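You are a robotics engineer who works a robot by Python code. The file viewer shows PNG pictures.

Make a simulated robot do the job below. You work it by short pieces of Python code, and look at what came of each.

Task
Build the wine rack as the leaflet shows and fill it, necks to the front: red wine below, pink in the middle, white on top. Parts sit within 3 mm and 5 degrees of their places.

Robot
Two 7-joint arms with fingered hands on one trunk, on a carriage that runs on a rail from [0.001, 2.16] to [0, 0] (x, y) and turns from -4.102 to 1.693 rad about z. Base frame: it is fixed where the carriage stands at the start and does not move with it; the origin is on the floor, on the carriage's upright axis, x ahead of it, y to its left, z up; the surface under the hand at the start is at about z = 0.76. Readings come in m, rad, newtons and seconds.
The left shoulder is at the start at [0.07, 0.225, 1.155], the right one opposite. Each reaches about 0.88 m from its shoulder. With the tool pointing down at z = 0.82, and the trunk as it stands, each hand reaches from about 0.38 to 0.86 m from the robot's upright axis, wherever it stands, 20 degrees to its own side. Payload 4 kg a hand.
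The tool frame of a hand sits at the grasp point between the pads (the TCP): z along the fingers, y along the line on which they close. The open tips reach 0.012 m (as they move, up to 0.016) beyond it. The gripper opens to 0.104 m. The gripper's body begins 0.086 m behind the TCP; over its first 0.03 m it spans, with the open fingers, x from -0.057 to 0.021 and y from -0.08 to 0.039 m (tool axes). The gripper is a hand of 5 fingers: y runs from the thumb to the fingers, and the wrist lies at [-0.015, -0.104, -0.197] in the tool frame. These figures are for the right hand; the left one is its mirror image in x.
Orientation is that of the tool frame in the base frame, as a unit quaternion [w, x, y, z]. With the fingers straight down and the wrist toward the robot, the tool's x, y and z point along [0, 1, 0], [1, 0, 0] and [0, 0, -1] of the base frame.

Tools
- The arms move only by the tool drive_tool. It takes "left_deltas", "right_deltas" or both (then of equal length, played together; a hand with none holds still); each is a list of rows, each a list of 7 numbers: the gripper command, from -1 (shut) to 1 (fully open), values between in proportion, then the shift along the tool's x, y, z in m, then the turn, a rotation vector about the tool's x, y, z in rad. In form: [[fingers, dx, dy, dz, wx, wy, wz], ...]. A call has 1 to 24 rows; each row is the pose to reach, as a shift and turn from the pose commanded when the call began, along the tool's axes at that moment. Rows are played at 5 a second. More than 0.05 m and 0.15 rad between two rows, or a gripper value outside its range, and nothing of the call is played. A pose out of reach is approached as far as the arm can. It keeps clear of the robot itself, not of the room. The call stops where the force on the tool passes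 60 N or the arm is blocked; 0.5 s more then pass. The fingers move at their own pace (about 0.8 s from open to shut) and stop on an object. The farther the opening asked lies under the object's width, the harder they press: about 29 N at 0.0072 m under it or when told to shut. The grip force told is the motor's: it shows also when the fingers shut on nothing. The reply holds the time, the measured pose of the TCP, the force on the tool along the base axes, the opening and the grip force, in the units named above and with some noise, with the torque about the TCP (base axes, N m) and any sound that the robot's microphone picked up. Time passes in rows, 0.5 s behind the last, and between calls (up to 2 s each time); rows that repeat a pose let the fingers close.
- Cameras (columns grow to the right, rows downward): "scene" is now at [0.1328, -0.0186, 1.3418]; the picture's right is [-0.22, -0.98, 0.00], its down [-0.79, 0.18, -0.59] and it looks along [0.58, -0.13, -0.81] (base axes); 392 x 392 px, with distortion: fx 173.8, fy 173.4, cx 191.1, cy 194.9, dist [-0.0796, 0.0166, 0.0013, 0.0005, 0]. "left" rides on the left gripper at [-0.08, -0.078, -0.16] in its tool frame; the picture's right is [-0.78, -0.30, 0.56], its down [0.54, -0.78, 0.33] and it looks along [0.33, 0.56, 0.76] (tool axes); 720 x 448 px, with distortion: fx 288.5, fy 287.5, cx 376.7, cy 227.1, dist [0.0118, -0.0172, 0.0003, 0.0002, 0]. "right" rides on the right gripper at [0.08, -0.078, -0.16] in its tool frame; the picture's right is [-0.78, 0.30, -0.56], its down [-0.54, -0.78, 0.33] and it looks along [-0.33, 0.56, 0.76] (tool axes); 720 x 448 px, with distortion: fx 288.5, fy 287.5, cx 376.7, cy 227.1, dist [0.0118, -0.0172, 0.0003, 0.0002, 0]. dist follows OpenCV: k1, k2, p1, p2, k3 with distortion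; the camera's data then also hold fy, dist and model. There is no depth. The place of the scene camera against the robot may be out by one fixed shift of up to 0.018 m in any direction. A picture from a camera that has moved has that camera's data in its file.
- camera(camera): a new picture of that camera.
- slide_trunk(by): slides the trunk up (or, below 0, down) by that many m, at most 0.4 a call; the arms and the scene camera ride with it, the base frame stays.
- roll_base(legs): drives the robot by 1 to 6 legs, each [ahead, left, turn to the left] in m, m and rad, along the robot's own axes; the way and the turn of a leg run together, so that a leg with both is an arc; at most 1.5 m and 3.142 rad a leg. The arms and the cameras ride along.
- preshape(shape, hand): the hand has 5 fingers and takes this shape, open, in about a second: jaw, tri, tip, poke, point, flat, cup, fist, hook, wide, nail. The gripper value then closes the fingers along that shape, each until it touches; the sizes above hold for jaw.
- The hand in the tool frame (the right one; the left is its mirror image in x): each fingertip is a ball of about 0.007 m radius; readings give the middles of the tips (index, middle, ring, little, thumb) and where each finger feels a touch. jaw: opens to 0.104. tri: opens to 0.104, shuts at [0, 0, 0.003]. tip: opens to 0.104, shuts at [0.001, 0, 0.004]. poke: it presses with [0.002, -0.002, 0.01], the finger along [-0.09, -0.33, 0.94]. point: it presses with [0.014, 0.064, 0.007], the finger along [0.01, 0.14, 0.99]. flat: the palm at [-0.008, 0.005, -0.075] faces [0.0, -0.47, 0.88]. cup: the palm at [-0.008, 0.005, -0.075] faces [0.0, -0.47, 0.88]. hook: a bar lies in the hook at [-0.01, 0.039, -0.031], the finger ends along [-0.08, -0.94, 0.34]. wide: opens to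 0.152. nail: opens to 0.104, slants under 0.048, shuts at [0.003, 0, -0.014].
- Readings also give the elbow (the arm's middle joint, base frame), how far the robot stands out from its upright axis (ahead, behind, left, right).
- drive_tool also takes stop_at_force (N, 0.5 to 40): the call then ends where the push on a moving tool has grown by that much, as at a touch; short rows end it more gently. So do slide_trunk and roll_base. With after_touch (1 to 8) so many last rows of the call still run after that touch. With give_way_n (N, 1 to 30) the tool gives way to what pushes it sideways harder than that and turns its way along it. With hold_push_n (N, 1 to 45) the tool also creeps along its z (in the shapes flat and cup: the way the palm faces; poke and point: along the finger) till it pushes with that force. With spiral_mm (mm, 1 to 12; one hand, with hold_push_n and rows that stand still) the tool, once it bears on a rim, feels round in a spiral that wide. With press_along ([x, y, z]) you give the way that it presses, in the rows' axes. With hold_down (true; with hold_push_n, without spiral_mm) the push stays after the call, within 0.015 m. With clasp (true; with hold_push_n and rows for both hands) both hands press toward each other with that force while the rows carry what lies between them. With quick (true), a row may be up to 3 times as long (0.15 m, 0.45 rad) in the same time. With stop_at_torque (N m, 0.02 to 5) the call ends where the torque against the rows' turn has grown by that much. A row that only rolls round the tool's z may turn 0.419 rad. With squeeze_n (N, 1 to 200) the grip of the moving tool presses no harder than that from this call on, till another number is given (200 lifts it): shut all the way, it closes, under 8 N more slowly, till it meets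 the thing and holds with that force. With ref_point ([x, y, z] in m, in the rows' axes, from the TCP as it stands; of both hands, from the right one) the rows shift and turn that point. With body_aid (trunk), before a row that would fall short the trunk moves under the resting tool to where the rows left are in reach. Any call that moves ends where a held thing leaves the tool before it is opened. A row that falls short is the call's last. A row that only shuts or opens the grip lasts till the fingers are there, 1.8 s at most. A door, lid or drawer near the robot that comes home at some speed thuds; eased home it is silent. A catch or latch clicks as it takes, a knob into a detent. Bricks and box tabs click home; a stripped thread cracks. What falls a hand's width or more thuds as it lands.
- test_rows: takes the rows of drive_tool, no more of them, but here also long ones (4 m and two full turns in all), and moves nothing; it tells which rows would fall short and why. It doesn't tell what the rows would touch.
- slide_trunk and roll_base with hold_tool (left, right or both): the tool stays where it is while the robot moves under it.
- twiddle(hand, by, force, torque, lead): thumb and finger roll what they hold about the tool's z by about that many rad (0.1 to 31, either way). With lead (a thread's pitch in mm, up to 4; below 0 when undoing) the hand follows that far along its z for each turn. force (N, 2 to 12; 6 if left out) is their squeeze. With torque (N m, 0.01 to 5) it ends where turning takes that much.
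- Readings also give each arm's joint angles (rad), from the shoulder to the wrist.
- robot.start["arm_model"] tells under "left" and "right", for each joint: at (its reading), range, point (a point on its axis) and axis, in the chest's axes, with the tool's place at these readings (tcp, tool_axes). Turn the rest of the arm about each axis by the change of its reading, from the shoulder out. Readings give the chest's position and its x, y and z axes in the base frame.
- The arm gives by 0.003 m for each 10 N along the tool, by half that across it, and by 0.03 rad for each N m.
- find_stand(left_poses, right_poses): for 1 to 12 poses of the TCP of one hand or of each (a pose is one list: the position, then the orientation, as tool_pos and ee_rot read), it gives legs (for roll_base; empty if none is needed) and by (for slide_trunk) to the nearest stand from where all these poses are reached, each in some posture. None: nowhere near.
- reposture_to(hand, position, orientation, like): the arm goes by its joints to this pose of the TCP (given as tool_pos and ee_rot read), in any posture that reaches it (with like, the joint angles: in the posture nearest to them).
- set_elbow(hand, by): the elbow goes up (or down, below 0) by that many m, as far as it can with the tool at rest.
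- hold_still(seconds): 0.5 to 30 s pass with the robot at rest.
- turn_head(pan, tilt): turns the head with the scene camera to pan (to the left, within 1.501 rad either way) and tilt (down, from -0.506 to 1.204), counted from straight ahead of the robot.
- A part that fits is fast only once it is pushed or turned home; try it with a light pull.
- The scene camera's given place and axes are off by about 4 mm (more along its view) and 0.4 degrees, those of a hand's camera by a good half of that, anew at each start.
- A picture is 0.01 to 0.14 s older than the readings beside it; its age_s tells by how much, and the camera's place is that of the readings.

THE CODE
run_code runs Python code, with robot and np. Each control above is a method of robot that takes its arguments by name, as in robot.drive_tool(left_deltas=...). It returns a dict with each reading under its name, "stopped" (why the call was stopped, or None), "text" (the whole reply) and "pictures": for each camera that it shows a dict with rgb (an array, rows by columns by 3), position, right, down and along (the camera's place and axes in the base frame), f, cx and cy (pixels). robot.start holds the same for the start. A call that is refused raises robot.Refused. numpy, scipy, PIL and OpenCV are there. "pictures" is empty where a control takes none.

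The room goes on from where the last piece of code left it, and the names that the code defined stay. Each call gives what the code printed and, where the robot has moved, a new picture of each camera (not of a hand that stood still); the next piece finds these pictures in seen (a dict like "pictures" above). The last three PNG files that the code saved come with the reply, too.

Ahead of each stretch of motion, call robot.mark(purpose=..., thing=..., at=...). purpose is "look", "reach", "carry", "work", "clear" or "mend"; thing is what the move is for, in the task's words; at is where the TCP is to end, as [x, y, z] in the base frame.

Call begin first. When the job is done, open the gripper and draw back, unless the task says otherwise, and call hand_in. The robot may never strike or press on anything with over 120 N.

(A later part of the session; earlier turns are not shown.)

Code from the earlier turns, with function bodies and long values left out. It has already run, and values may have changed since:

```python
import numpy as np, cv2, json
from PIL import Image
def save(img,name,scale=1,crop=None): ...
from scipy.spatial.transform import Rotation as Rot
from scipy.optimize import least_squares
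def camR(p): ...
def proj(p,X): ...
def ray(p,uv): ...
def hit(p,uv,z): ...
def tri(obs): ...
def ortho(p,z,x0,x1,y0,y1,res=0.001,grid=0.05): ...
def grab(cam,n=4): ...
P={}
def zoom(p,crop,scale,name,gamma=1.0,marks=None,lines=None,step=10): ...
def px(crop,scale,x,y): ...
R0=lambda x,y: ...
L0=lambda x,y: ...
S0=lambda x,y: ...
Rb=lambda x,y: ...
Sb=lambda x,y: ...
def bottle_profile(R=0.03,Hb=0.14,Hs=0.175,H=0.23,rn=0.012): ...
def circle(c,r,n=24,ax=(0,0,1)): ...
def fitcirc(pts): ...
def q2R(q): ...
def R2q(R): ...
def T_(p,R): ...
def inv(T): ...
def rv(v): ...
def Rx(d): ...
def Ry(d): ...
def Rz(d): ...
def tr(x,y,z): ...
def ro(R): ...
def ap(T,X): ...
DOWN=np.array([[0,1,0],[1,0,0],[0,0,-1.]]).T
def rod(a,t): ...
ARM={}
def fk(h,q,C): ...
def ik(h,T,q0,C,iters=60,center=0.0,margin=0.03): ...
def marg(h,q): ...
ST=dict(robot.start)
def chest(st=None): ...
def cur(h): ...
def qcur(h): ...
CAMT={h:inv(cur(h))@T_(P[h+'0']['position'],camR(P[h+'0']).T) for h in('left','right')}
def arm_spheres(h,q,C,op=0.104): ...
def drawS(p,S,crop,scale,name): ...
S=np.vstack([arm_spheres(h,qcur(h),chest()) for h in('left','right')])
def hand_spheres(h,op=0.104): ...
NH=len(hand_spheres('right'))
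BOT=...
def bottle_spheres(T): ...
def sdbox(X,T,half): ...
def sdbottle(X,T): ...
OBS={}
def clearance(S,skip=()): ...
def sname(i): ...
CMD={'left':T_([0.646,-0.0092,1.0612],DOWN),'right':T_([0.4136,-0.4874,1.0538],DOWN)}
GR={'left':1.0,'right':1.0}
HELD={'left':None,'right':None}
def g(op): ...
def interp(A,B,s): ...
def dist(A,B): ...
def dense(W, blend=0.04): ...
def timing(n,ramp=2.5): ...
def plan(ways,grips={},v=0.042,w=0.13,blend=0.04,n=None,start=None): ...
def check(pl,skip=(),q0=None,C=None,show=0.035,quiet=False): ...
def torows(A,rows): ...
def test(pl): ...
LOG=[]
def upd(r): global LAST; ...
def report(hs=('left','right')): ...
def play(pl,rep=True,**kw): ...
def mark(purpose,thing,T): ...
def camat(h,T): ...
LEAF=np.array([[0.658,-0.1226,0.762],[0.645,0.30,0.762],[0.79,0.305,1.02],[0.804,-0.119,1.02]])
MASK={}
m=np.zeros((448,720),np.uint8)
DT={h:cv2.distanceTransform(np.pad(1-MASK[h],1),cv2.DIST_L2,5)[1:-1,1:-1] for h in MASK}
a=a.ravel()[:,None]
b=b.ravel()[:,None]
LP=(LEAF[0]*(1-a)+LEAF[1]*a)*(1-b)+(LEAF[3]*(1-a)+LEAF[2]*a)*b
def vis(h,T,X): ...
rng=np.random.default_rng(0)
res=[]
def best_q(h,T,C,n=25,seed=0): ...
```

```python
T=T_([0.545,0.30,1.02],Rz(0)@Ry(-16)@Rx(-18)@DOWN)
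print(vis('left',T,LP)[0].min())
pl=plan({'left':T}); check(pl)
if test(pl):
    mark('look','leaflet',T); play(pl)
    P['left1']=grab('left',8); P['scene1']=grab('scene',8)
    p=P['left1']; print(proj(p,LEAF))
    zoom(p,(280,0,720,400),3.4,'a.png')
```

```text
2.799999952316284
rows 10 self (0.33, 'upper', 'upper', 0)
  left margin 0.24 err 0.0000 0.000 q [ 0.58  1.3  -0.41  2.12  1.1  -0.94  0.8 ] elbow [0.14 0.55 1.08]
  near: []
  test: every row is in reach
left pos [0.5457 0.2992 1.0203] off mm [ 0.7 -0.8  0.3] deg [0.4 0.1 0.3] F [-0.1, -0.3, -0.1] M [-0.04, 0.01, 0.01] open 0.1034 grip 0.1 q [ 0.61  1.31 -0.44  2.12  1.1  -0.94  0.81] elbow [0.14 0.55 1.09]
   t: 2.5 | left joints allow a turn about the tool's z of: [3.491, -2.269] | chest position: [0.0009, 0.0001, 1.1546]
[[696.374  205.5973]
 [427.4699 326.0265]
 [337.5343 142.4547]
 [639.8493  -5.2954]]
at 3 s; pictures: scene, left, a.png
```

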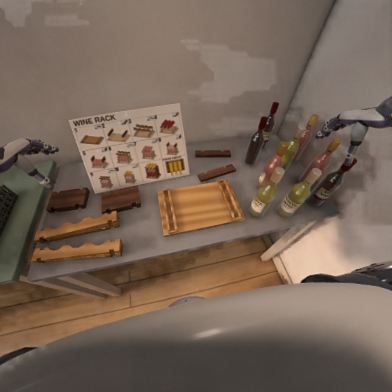

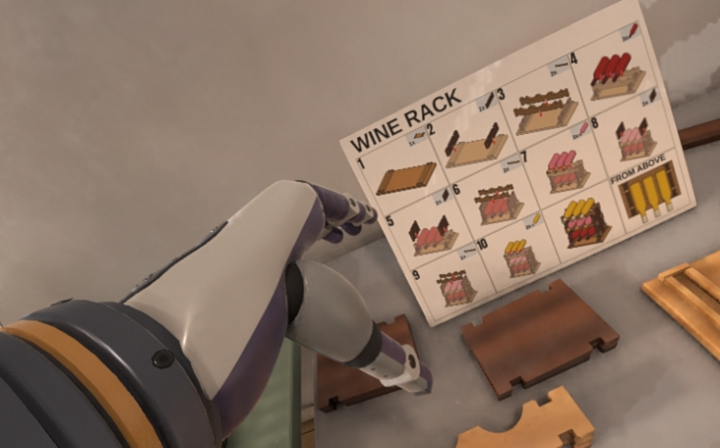

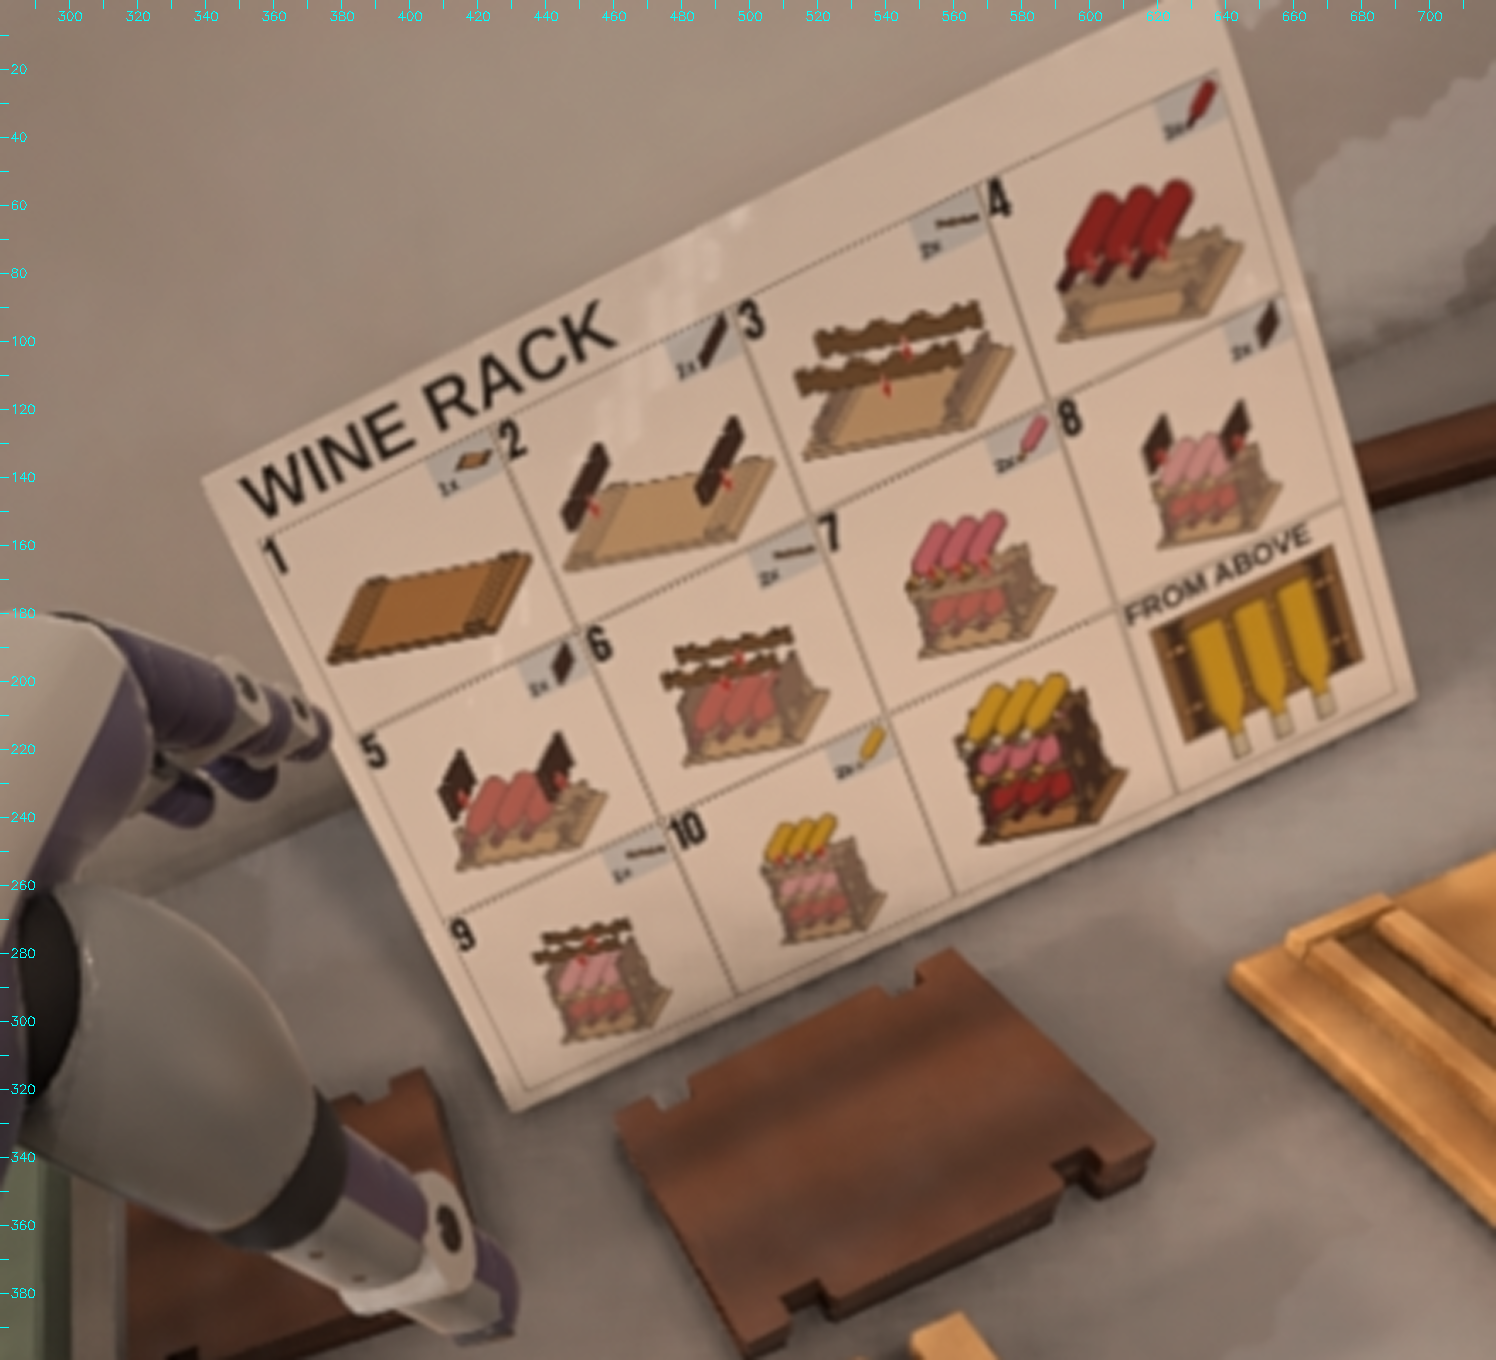

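```python
zoom(P['left1'],(430,260,720,448),5,'a.png',0.7)
zoom(P['scene1'],(0,120,180,300),8,'b.png',0.7)
def rectify(p,O,ex,ey,w,h,res):
    a,b=np.meshgrid(np.arange(0,w,res),np.arange(0,h,res)); X=O+a[...,None]*ex+b[...,None]*ey
    uv=np.nan_to_num(proj(p,X),nan=-9).astype(np.float32); return cv2.remap(p['rgb'],uv[...,0],uv[...,1],cv2.INTER_CUBIC)
L1=lambda x,y:(P['left1'],px((280,0),3.4,x,y))
L0b=lambda x,y:(P['left0'],px((250,70),3.5,x,y))
c_br=tri([L1(1418,697),L0b(1107,720),R0(563,172)]); c_bl=tri([L1(514,1113),L0b(317,1138)]); c_t=tri([L1(1218,70),L0b(705,174)]); print(c_br,c_bl,c_t)
ex=c_br[0]-c_bl[0]; ex/=np.linalg.norm(ex); ey=c_br[0]-c_t[0]; ey-=ex*(ey@ex); ey/=np.linalg.norm(ey)
LF=(c_br[0],ex,ey)
ims=[rectify(P[k],c_br[0]-0.12*ex-0.1*ey,ex,ey,0.12,0.1,0.00016) for k in('left0','left1')]
Image.fromarray(np.hstack(ims)).save('c.png')
```

```text
(array([ 0.6584, -0.1224,  0.7638]), [array([-0.3, -0. ]), array([ 0.4, -0.1]), array([-0.3, -0.1])]) (array([0.6415, 0.296 , 0.7629]), [array([-0.2, -0.2]), array([0.2, 0.2])]) (array([ 0.7918, -0.1087,  0.9951]), [array([-0., -0.]), array([0., 0.])])
at 3 s; pictures: a.png, b.png, c.png
```

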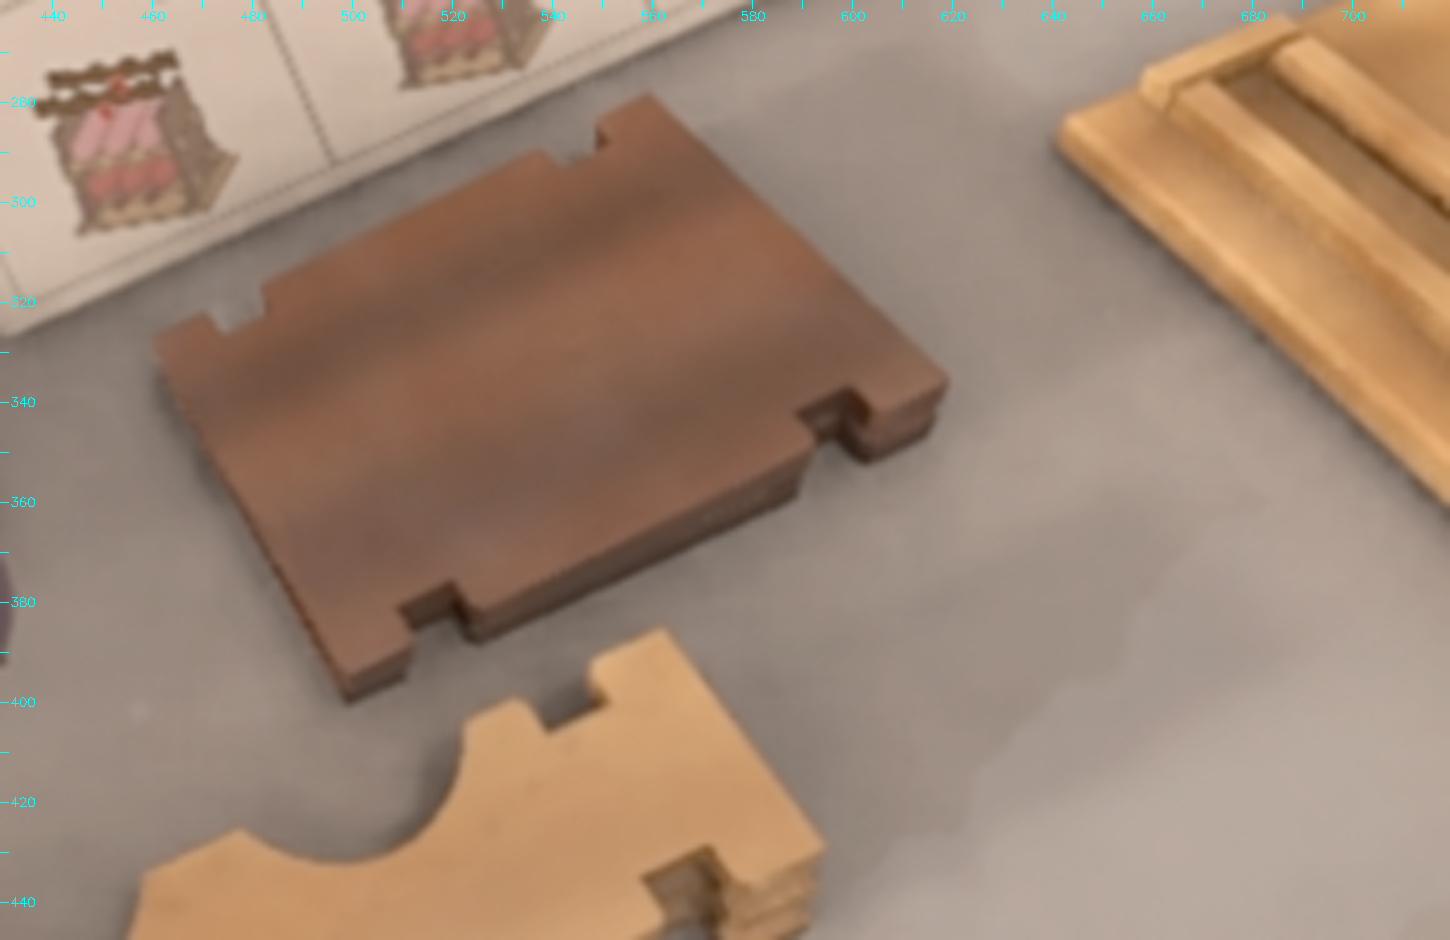

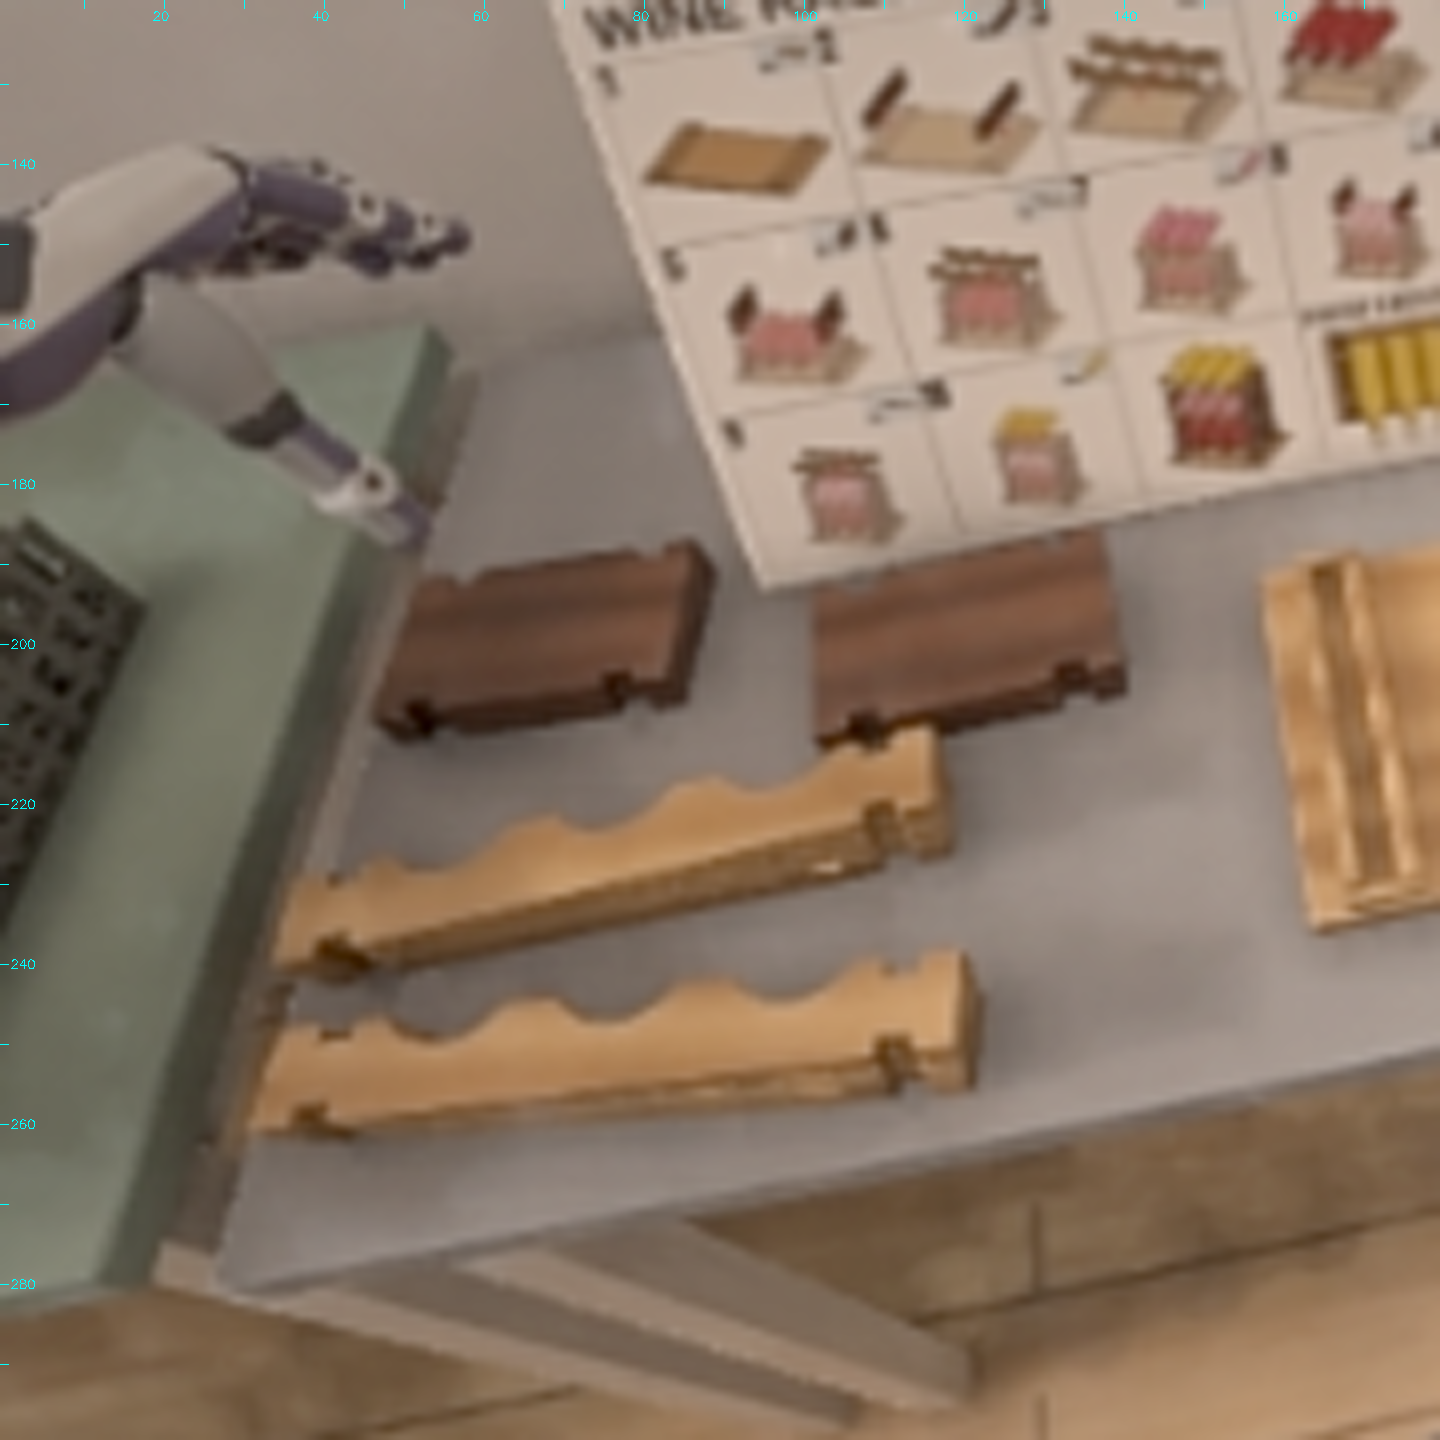

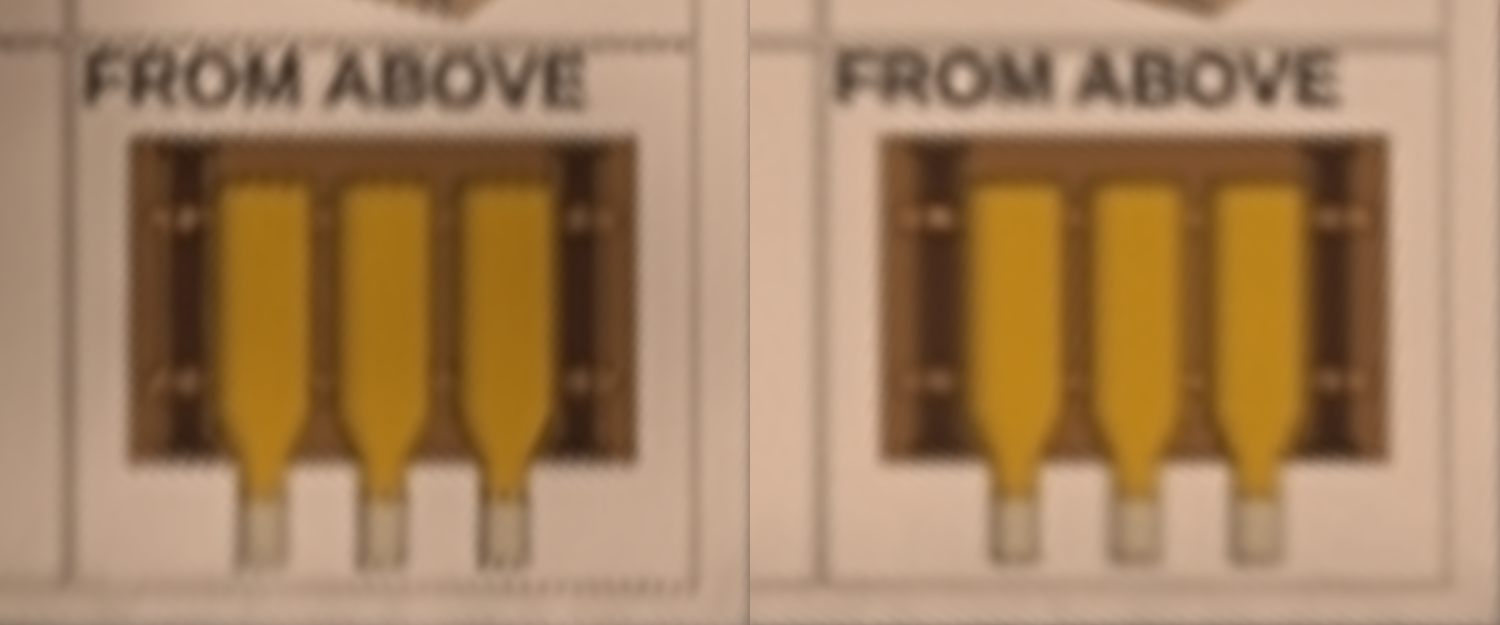

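```python
La=lambda x,y:(P['left1'],px((430,260),5,x,y))
print(tri([La(152,337),(P['left0'],px((240,340),4.5,509,303))]), tri([La(950,378),(P['left0'],px((240,340),4.5,975,430))]))
def local(pts,o,e):
    e=np.array(e[:2])/np.linalg.norm(e[:2]); n=np.array([-e[1],e[0]]); return np.array([[(p[:2]-o[:2])@e,(p[:2]-o[:2])@n] for p in pts])*1e3
pts=[hit(*La(*q),0.784) for q in[(345,682),(950,378),(652,92),(152,337),(413,640),(397,608),(455,580),(478,608),(815,440),(795,411),(852,387),(876,413),(205,313),(226,335),(268,316),(262,287),(540,150),(560,168),(607,145),(596,119)]]
print(np.array(pts[:4])); print(local(pts,pts[0],pts[1]-pts[0]).round(1).tolist())
pts=[hit(*La(*q),0.796) for q in[(826,846),(663,627),(590,660),(608,704),(550,733),(517,696),(464,719),(460,765),(420,830),(340,863),(280,853),(240,828),(143,875),(752,884),(710,846),(643,877),(664,910)]]
print(np.array(pts[:2])); print(local(pts,pts[0],pts[1]-pts[0]).round(1).tolist())
ims=[ortho(P['left1'],0.784,0.50,0.66,0.09,0.28,0.00025,0.01),ortho(P['left1'],0.796,0.42,0.58,0.12,0.31,0.00025,0.01)]
Image.fromarray(np.hstack(ims)).save('a.png')
```

```text
(array([0.6138, 0.2576, 0.7844]), [array([-0.1, -0.1]), array([0.1, 0.1])]) (array([0.5358, 0.1024, 0.7847]), [array([0.1, 0.1]), array([-0.1, -0.1])])
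[[0.5233 0.2523 0.784 ]
 [0.5361 0.1021 0.784 ]
 [0.625  0.1085 0.784 ]
 [0.6138 0.2575 0.784 ]]
[[0.0, 0.0], [150.7, -0.0], [151.9, 89.1], [2.4, 90.6], [18.0, 1.4], [18.8, 8.3], [33.4, 8.2], [34.2, 1.3], [118.1, 1.2], [119.3, 7.9], [133.0, 7.1], [132.7, 0.5], [18.1, 90.0], [19.7, 82.1], [31.9, 81.6], [35.0, 89.3], [118.1, 88.7], [118.7, 81.9], [132.4, 81.8], [135.4, 89.4]]
[[0.4674 0.186  0.796 ]
 [0.5091 0.1888 0.796 ]]
[[0.0, 0.0], [41.8, -0.0], [42.0, 16.5], [34.0, 18.6], [33.8, 31.8], [41.8, 33.4], [42.1, 45.3], [35.3, 51.0], [28.5, 64.7], [29.1, 82.2], [34.8, 92.2], [41.5, 97.4], [41.2, 120.1], [-0.3, 15.5], [7.2, 18.0], [7.3, 32.0], [1.7, 32.1]]
Traceback (most recent call last):
  File "code13", line 11, in <module>
    Image.fromarray(np.hstack(ims)).save('a.png')
                    ~~~~~~~~~^^^^^
ValueError: all the input array dimensions except for the concatenation axis must match exactly, but along dimension 0, the array at index 0 has size 641 and the array at index 1 has size 640
at 3 s; pictures: none, as the robot has not moved
```

```python
from scipy.ndimage import map_coordinates, gaussian_filter
def notch(c,v,sg,w=6.8,d=8,ch=1.8):  # left to right; sg=+1 cuts upward
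    return [(c-w-ch,v),(c-w,v+sg*ch),(c-w,v+sg*d),(c+w,v+sg*d),(c+w,v+sg*ch),(c+w+ch,v)]
def outline(kind):
    if kind=='low': L,H=90,20; bot=[]; top=notch(-50,H,-1)+notch(50,H,-1)
    if kind=='tall': L,H=75,45; bot=notch(-50,-H,1)+notch(50,-H,1); top=notch(-50,H,-1)+notch(50,H,-1)
    if kind=='rail':
        L,H=145,21; bot=notch(-120,-H,1)+notch(120,-H,1); top=notch(-120,H,-1)
        R=31;dp=14;a0=np.arccos((R-dp)/R)
        for c in(-74,0,74): top+=[(c+R*np.sin(a),H-dp+R-R*np.cos(a)) for a in np.linspace(-a0,a0,9)]
        top+=notch(120,H,-1)
    return np.array([(-L,-H)]+bot+[(L,-H),(L,H)]+top[::-1]+[(-L,H)])*1e-3
class Prism:
    def __init__(s,poly,w0=-0.006,w1=0.006):
        s.poly=np.array(poly,float); s.w0,s.w1=w0,w1; n=len(poly); E=[]
        d=np.roll(s.poly,-1,0)-s.poly; N=np.c_[d[:,1],-d[:,0],np.zeros(n)]; N/=np.linalg.norm(N,axis=1)[:,None]
        for i in range(n):
            a,b=s.poly[i],s.poly[(i+1)%n]
            E.append((np.r_[a,w1],np.r_[b,w1],np.array([0,0,1.]),N[i])); E.append((np.r_[a,w0],np.r_[b,w0],np.array([0,0,-1.]),N[i]))
            if N[i]@N[i-1]<0.6: E.append((np.r_[a,w0],np.r_[a,w1],N[i-1],N[i]))
        s.E=E; s.lo=s.poly.min(0)-0.002; s.res=0.00025; sz=((s.poly.max(0)+0.002-s.lo)/s.res).astype(int)+1
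        s.grid=np.zeros((sz[1],sz[0]),np.uint8); cv2.fillPoly(s.grid,[((s.poly-s.lo)/s.res).round().astype(np.int32)],1); s.grid=cv2.erode(s.grid,np.ones((5,5),np.uint8))
    def blocks(s,c,X):  # local coords: does the segment X->c pass the solid
        d=c-X; dz=np.where(np.abs(d[:,2])<1e-9,1e-9,d[:,2]); t0=(s.w0+3e-4-X[:,2])/dz; t1=(s.w1-3e-4-X[:,2])/dz
        ta=np.clip(np.minimum(t0,t1),0,1); tb=np.clip(np.maximum(t0,t1),0,1); t=ta[:,None]+(tb-ta)[:,None]*np.linspace(0,1,30)
        ij=((X[:,None,:2]+t[...,None]*d[:,None,:2]-s.lo)/s.res).round().astype(int); ok=(ij>=0).all(-1)&(ij[...,0]<s.grid.shape[1])&(ij[...,1]<s.grid.shape[0])
        v=np.zeros(ok.shape,bool); v[ok]=s.grid[ij[...,1][ok],ij[...,0][ok]]>0
        return v.any(1)&(tb>ta)
def rect(x0,x1,y0,y1): return [(x0,y0),(x1,y0),(x1,y1),(x0,y1)]
MOD={k:[Prism(outline(k))] for k in('low','tall','rail')}
def mkbase(th=0.012,hr=0.008,he=0.010,gap=0.007,wr=0.010,L=0.091,we=0.008):
    M=[Prism(rect(-0.1,0.1,-0.155,0.155),0,th)]
    for c in(-0.12,0.12):
        M+=[Prism(rect(-L,L,c-gap-wr,c-gap),th,th+hr),Prism(rect(-L,L,c+gap,c+gap+wr),th,th+hr),Prism(rect(L,L+we,c-gap-wr,c+gap+wr),th,th+he),Prism(rect(-L-we,-L,c-gap-wr,c+gap+wr),th,th+he)]
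    return M
MOD['base']=mkbase()
WORLD={}  # name -> (kind,T)
def sph_block(c,X,S,pad=0.001):
    d=c-X; L=np.linalg.norm(d,axis=1); u=d/L[:,None]; V=S[None,:,:3]-X[:,None]; t=np.clip((V*u[:,None]).sum(-1),0,L[:,None])
    dd=np.linalg.norm(V-t[...,None]*u[:,None],axis=2); keep=np.linalg.norm(S[:,:3]-c,axis=1)>S[:,3]+0.012
    return ((dd<S[None,:,3]+pad)&keep[None]).any(1)
def samples(p,kind,T,occ=(),step=0.003,sil_only=False,spheres=True):
    c=ap(inv(T),p['position']); X=[];D=[];W=[]
    for pr in MOD[kind]:
        for a,b,n1,n2 in pr.E:
            L=np.linalg.norm(b-a)
            if L<0.0035: continue
            m=(a+b)/2; v=(c-m)/np.linalg.norm(c-m); f1,f2=v@n1,v@n2
            if max(f1,f2)<=0: continue
            sil=min(f1,f2)<=0
            if not sil and (sil_only or min(f1,f2)<0.12): continue
            k=max(1,int(L/step)); st=min(0.0015/L,0.3)
            for t in (np.linspace(st,1-st,k) if k>1 else [0.5]): X.append(a+t*(b-a)); D.append((b-a)/L); W.append((1 if sil else 0.4)*(1 if L>0.03 or len(MOD[kind])>1 else 1.5))
    X=np.array(X);D=np.array(D);W=np.array(W); ok=np.ones(len(X),bool); Xw=ap(T,X)
    for k2,T2 in [(kind,T)]+list(occ):
        Ti=inv(T2)
        for pr in MOD[k2]: ok&=~pr.blocks(ap(Ti,p['position']),ap(Ti,Xw))
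    if spheres and p.get('S') is not None: ok&=~sph_block(p['position'],Xw,p['S'])
    uv=proj(p,Xw); H,Wd=p['rgb'].shape[:2]; ok&=~np.isnan(uv).any(1); uv=np.nan_to_num(uv,nan=-1); ok&=(uv[:,0]>4)&(uv[:,0]<Wd-5)&(uv[:,1]>4)&(uv[:,1]<H-5)
    return X[ok],D[ok],W[ok]
def feat(p):
    if 'F' not in p:
        lab=cv2.cvtColor(p['rgb'].astype(np.float32)/255,cv2.COLOR_RGB2Lab); p['F']=[gaussian_filter(lab[...,i]*w,0.5) for i,w in enumerate((1,1.3,1.3))]
    return p['F']
def search(p,uv,nrm,rad):
    s=np.arange(-rad-1,rad+1.01,0.25); tg=np.c_[-nrm[:,1],nrm[:,0]]; G=0
    for F in feat(p):
        v=sum(map_coordinates(F,[(uv[:,1,None]+s*nrm[:,1,None]+o*tg[:,1,None]),(uv[:,0,None]+s*nrm[:,0,None]+o*tg[:,0,None])],order=1,mode='nearest') for o in(-1,0,1))/3
        G=G+(v[:,4:]-v[:,:-4])**2
    G=np.sqrt(G); s=s[2:-2]; pk=(G[:,1:-1]>=G[:,:-2])&(G[:,1:-1]>=G[:,2:]); sc=np.minimum(G[:,1:-1],12)*pk*np.exp(-0.5*(s[1:-1]/(rad*0.7))**2)
    j=sc.argmax(1)+1; i=np.arange(len(uv)); a,b,c=G[i,j-1],G[i,j],G[i,j+1]; off=s[j]+0.25*np.clip(0.5*(a-c)/np.minimum(a-2*b+c,-1e-6),-1,1)
    return off,b*(sc.max(1)>0)
def dT(x): return T_(x[:3],rv(x[3:6]))
def measure(p,kind,T,occ,rad,**kw):
    X,D,W=samples(p,kind,T,occ,**kw)
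    if len(X)==0: return None
    uv=proj(p,ap(T,X)); t=proj(p,ap(T,X+D*1e-3))-uv; t/=np.linalg.norm(t,axis=1)[:,None]; n=np.c_[-t[:,1],t[:,0]]
    off,gm=search(p,uv,n,rad); w=W*np.clip((gm-1.2)/4,0,1); k=w>0
    return X[k],(uv+off[:,None]*n)[k],n[k],w[k]
def fit(ps,kind,T,free=(0,1,2,3,4,5),occ=(),rads=(5,3,2,1.5,1.5),prior=(0.01,0.1),verbose=True,**kw):
    T0=T.copy(); free=list(free); x=np.zeros(len(free)); pw=np.array([1/prior[0]]*3+[1/prior[1]]*3)[free] if len(prior)==2 else 1/np.array(prior)[free]
    def mk(x):
        y=np.zeros(6); y[free]=x; return T0@dT(y)
    for rad in rads:
        ms=[(p,measure(p,kind,mk(x),occ,rad,**kw)) for p in ps]; ms=[m for m in ms if m[1] is not None and len(m[1][0])]
        def f(x):
            T=mk(x); return np.concatenate([np.nan_to_num(((proj(p,ap(T,m[0]))-m[1])*m[2]).sum(1))*np.sqrt(m[3]) for p,m in ms]+[x*pw*0.5])
        r=least_squares(f,x,loss='cauchy',f_scale=max(0.35,rad/5),x_scale=0.001); x=r.x
    res=f(x)[:-len(free)]; sd=np.sqrt(np.diag(np.linalg.inv(r.jac.T@r.jac)))*max(0.3,np.median(np.abs(res))*1.5)*2
    if verbose:
        sc=np.array([1e3]*3+[57.3]*3)[free]; print(' fit',kind,'n',[len(m[0]) for p,m in ms],'med %.2f'%np.median(np.abs(res)),'moved',(x*sc).round(1),'sd',(sd*sc).round(2))
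    return mk(x)
def overlay(p,items,name,scale=None,crop=None,gamma=0.75,occ=(),pad=20,maxsz=1300):
    pts=[]
    for kind,T in items:
        X,D,W=samples(p,kind,T,[o for o in list(items)+list(occ) if o[1] is not T],step=0.002)
        if len(X): pts.append(proj(p,ap(T,X)))
    pts=np.vstack(pts); H,W=p['rgb'].shape[:2]
    if crop is None: crop=(max(0,int(pts[:,0].min())-pad),max(0,int(pts[:,1].min())-pad),min(W,int(pts[:,0].max())+pad),min(H,int(pts[:,1].max())+pad))
    scale=scale or min(8,maxsz/max(crop[2]-crop[0],crop[3]-crop[1])); im=zoom(p,crop,scale,None,gamma)
    for q in (pts-np.array(crop[:2])+0.5)*scale-0.5: cv2.circle(im,(int(q[0]*16),int(q[1]*16)),18,(0,255,0),-1,cv2.LINE_AA,4)
    if name: Image.fromarray(im).save(name)
    return im
def tile(ims,name,cols=2):
    rows=[]
    for i in range(0,len(ims),cols):
        r=ims[i:i+cols]; H=max(a.shape[0] for a in r); rows.append(np.hstack([np.pad(a,((0,H-a.shape[0]),(0,4),(0,0))) for a in r]))
    W=max(a.shape[1] for a in rows); Image.fromarray(np.vstack([np.pad(a,((0,4),(0,W-a.shape[1]),(0,0))) for a in rows])).save(name)
def allspheres(st=None):
    st=st or ST; S=[]
    for h in('left','right'):
        a=arm_spheres(h,np.array(st[h+'_joint angles']),chest(st),max(st[h+'_opening'],0.005)); F=fk(h,np.array(st[h+'_joint angles']),chest(st))[0]
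        a[:NH,:3]=ap(T_(st[h+'_tool_pos'],q2R(st[h+'_ee_rot']))@inv(F),a[:NH,:3]); S.append(a)
    return np.vstack(S+[bottle_spheres(o[1]) for o in OBS.values() if o[0]=='bottle'])
for k in('left0','right0','scene0'): P[k]['S']=allspheres(robot.start)
for k in('left1','scene1'): P[k]['S']=allspheres()
def snap(tag,cams=('left','right','scene'),n=4):
    S=allspheres(); out=[]
    for c in cams:
        p=grab(c,n); p['S']=S; p['cam']=c; p['tool']={h:cur(h) for h in('left','right')}; P[c+str(tag)]=p; out.append(p)
    return out
def flat(x,y,z,yaw): return T_([x,y,z],Rz(yaw-90))   # u along -y, v along +x, w up
def show(T): return '%s yaw %.2f'%(T[:3,3],np.degrees(np.arctan2(T[1,1],T[0,1])))
PL=(0,1,5)
Tn=fit([P['right0'],P['left0']],'low',flat(0.6405,-0.246,0.766,9.5),PL); print(show(Tn))
Tf=fit([P['right0'],P['left0']],'low',flat(0.772,-0.267,0.766,-11.8),PL); print(show(Tf))
Tb=fit([P['right0'],P['left0'],P['left1']],'base',tr(0.4835,-0.1225,0.76),PL,rads=(3,2,1.5)); print(show(Tb))
tile([overlay(P['right0'],[('low',Tn),('low',Tf),('base',Tb)],None,scale=4.5)],'a.png')
tile([overlay(P['left0'],[('base',Tb)],None,scale=5,crop=(480,330,620,448)),overlay(P['left1'],[('base',Tb)],None,scale=7,crop=(630,240,720,370))],'b.png')
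```

```text
fit low n [215, 130] med 0.12 moved [0.2 0.3 0.2] sd [0.2  0.07 0.09]
[ 0.6408 -0.2462  0.766 ] yaw 9.68
 fit low n [234, 217] med 0.08 moved [-0.4  1.  -0.2] sd [0.15 0.07 0.08]
[ 0.7731 -0.2668  0.766 ] yaw -12.02
 fit base n [484, 276, 143] med 0.40 moved [ 0.5  1.6 -0. ] sd [0.15 0.17 0.08]
[ 0.484  -0.1209  0.76  ] yaw 89.96
at 3 s; pictures: a.png, b.png
```

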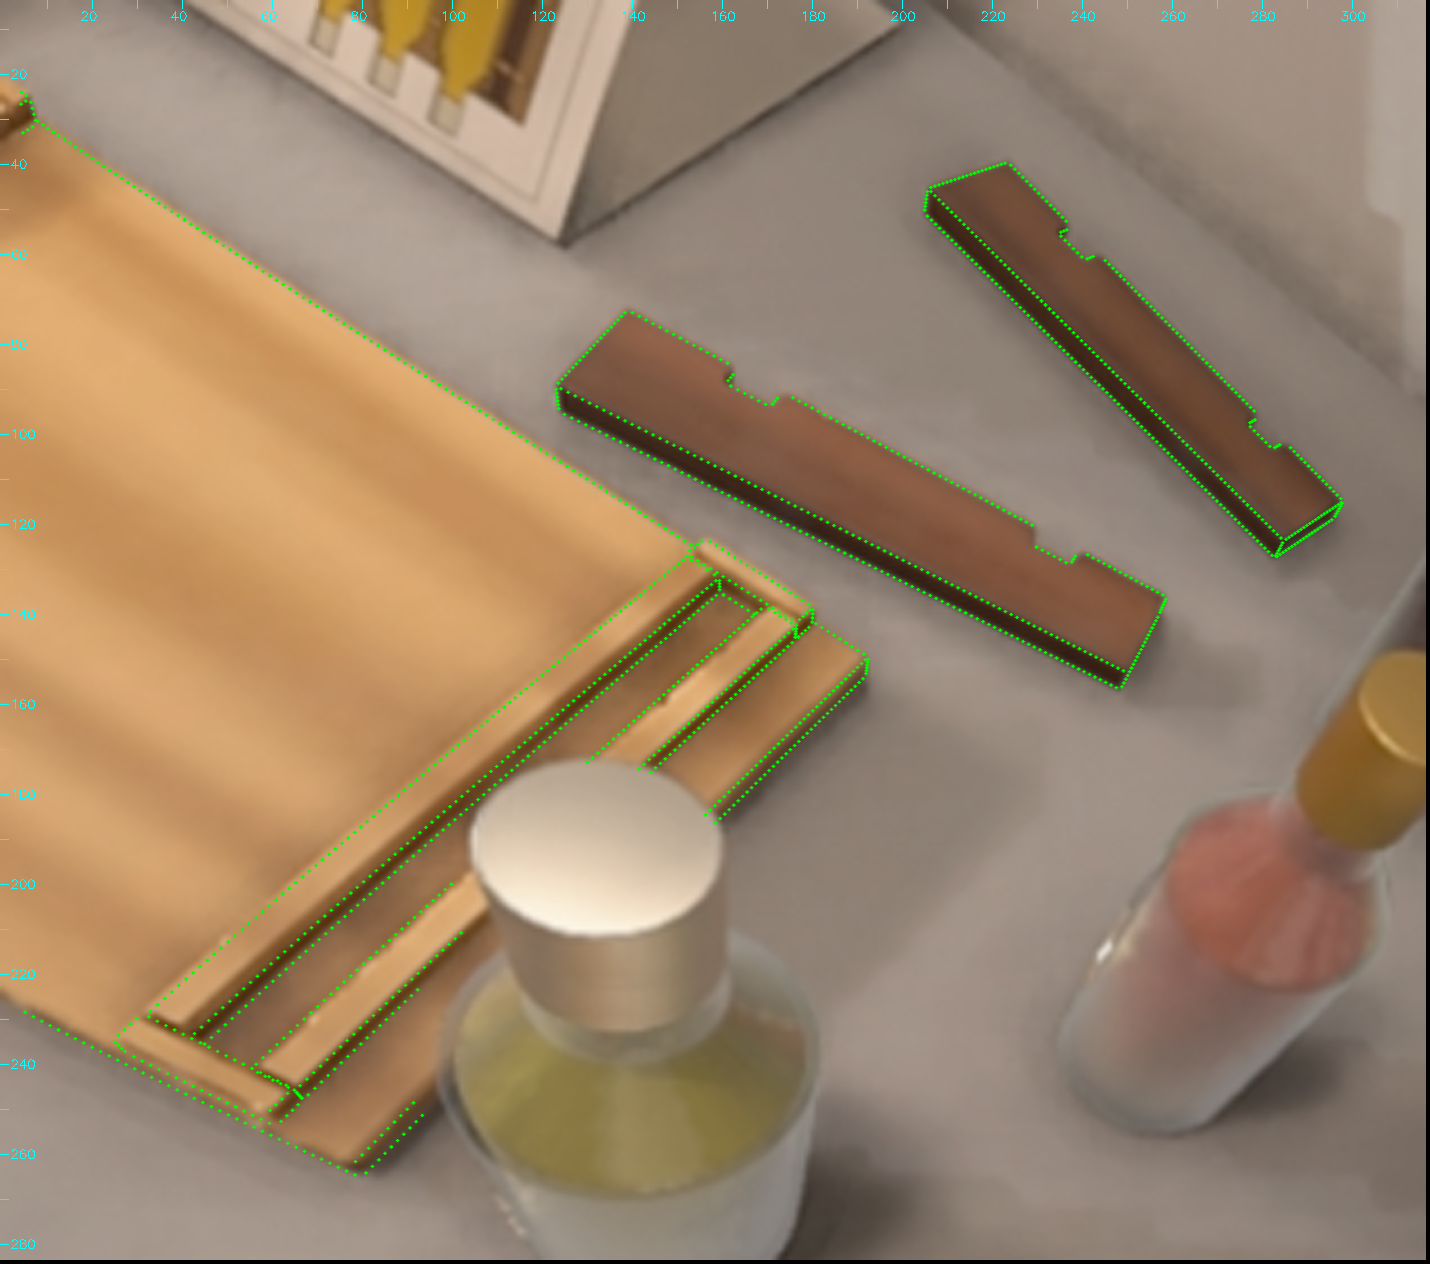

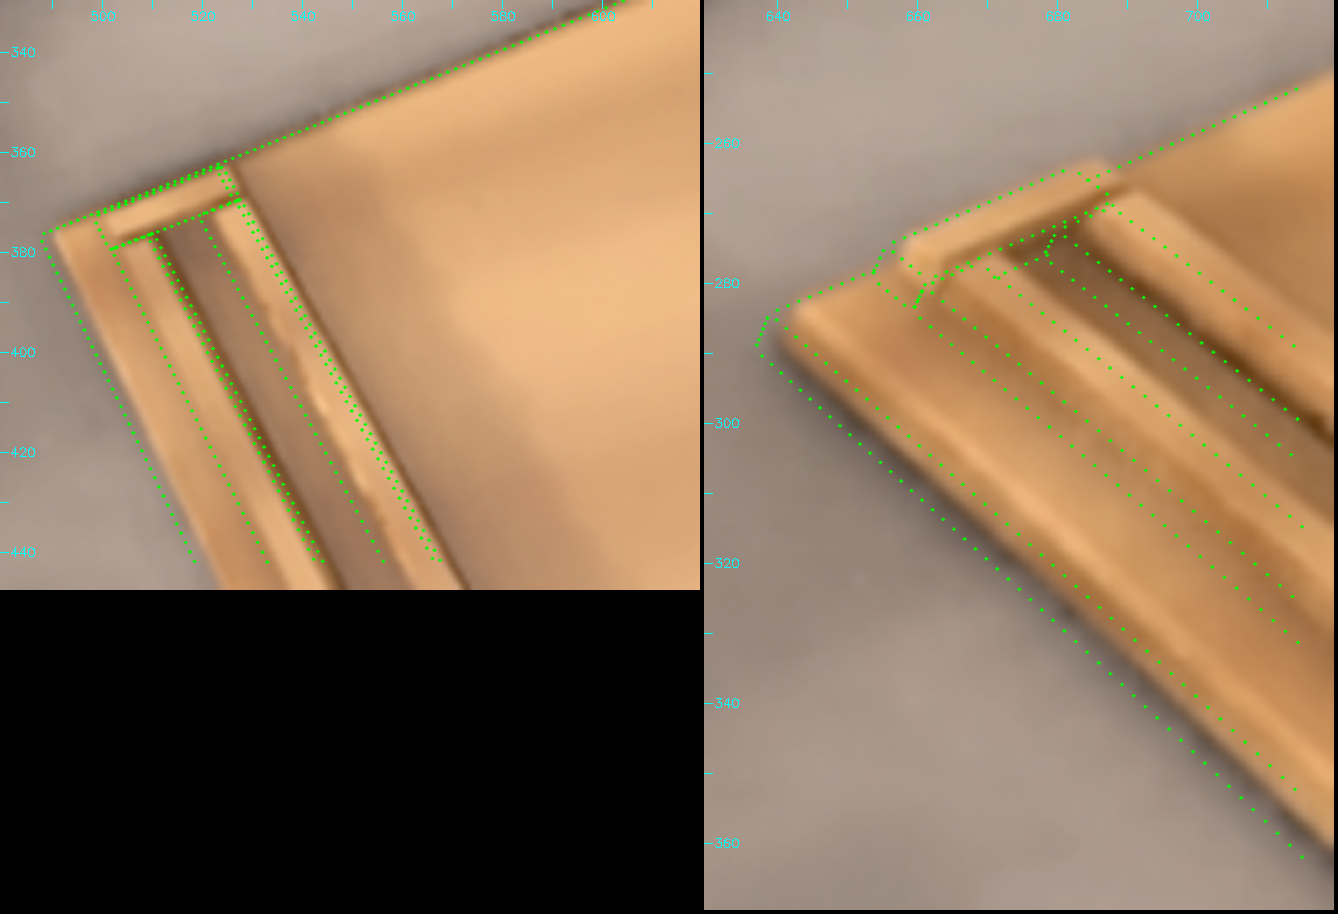

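```python
def edge_ids(pr_list,X):
    out=[]
    A=np.array([e[0] for pr in pr_list for e in pr.E]);B=np.array([e[1] for pr in pr_list for e in pr.E]); d=B-A
    t=np.clip(((X[:,None]-A)*d).sum(-1)/(d*d).sum(-1),0,1); dd=np.linalg.norm(X[:,None]-A-t[...,None]*d,axis=2); j=dd.argmin(1); return j,t[np.arange(len(X)),j]
def shapefit(views,builder,par,free_par,poses,pfree=(0,1,5),rads=(3,2,1.5,1.2),sig=0.003):
    # views: list of (picture, pose index, occluders)
    par=dict(par); poses=[T.copy() for T in poses]; par0=dict(par); pf=list(pfree)
    for rad in rads:
        MOD['_']=builder(**par); AB=lambda M:(np.array([e[0] for pr in M for e in pr.E]),np.array([e[1] for pr in M for e in pr.E]))
        A0,B0=AB(MOD['_']); J=[]
        for k in free_par:
            A1,B1=AB(builder(**{**par,k:par[k]+1e-5})); J.append(((A1-A0)/1e-5,(B1-B0)/1e-5))
        ms=[]
        for p,i,occ in views:
            m=measure(p,'_',poses[i],occ,rad)
            if m is None or not len(m[0]): continue
            j,t=edge_ids(MOD['_'],m[0]); ms.append((p,i,m,np.array([a[j]*(1-t[:,None])+b[j]*t[:,None] for a,b in J])))
        n=len(free_par)
        def mk(x,i):
            y=np.zeros(6); y[pf]=x[n+i*len(pf):n+(i+1)*len(pf)]; return poses[i]@dT(y)
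        def f(x): return np.concatenate([((proj(p,ap(mk(x,i),m[0]+np.tensordot(x[:n],Jm,1)))-m[1])*m[2]).sum(1)*np.sqrt(m[3]) for p,i,m,Jm in ms]+[(x[:n]+np.array([par[k]-par0[k] for k in free_par]))/sig,x[n:]*20])
        r=least_squares(f,np.zeros(n+len(pf)*len(poses)),loss='cauchy',f_scale=max(0.35,rad/5),x_scale=0.001)
        poses=[mk(r.x,i) for i in range(len(poses))]
        for k,v in zip(free_par,r.x): par[k]+=v
    print({k:round(v*1e3,1) for k,v in par.items()},'med',np.median(np.abs(r.fun)).round(2)); return par,poses
def mkbase(th=0.012,hr=0.008,he=0.010,gap=0.007,wr=0.010,L=0.091,we=0.008,c=0.118,Y=0.153,X=0.1):
    M=[Prism(rect(-X,X,-Y,Y),0,th)]
    for c in(-c,c):
        M+=[Prism(rect(-L,L,c-gap-wr,c-gap),th,th+hr),Prism(rect(-L,L,c+gap,c+gap+wr),th,th+hr),Prism(rect(L,L+we,c-gap-wr,c+gap+wr),th,th+he),Prism(rect(-L-we,-L,c-gap-wr,c+gap+wr),th,th+he)]
    return M
bp=dict(th=0.012,hr=0.008,he=0.010,gap=0.007,wr=0.010,L=0.091,we=0.008,c=0.118,Y=0.153,X=0.1)
bp,(Tb,)=shapefit([(P[k],0,()) for k in('right0','left0','left1')],mkbase,bp,list(bp),[tr(0.484,-0.1228,0.76)],rads=(2,2,1.5,1.2,1.2)); print(show(Tb))
MOD['base']=mkbase(**bp)
tile([overlay(P['left0'],[('base',Tb)],None,scale=5,crop=(480,330,620,448)),overlay(P['left1'],[('base',Tb)],None,scale=7,crop=(630,240,720,370)),overlay(P['right0'],[('base',Tb)],None,scale=7,crop=(110,110,210,190)),overlay(P['right0'],[('base',Tb)],None,scale=7,crop=(10,190,110,275))],'b.png')
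```

```text
{'th': np.float64(12.7), 'hr': np.float64(10.9), 'he': np.float64(10.6), 'gap': np.float64(8.3), 'wr': np.float64(8.7), 'L': np.float64(90.0), 'we': np.float64(8.1), 'c': np.float64(118.9), 'Y': np.float64(153.6), 'X': np.float64(99.4)} med 0.23
[ 0.4844 -0.1229  0.76  ] yaw 89.93
at 3 s; pictures: b.png
```

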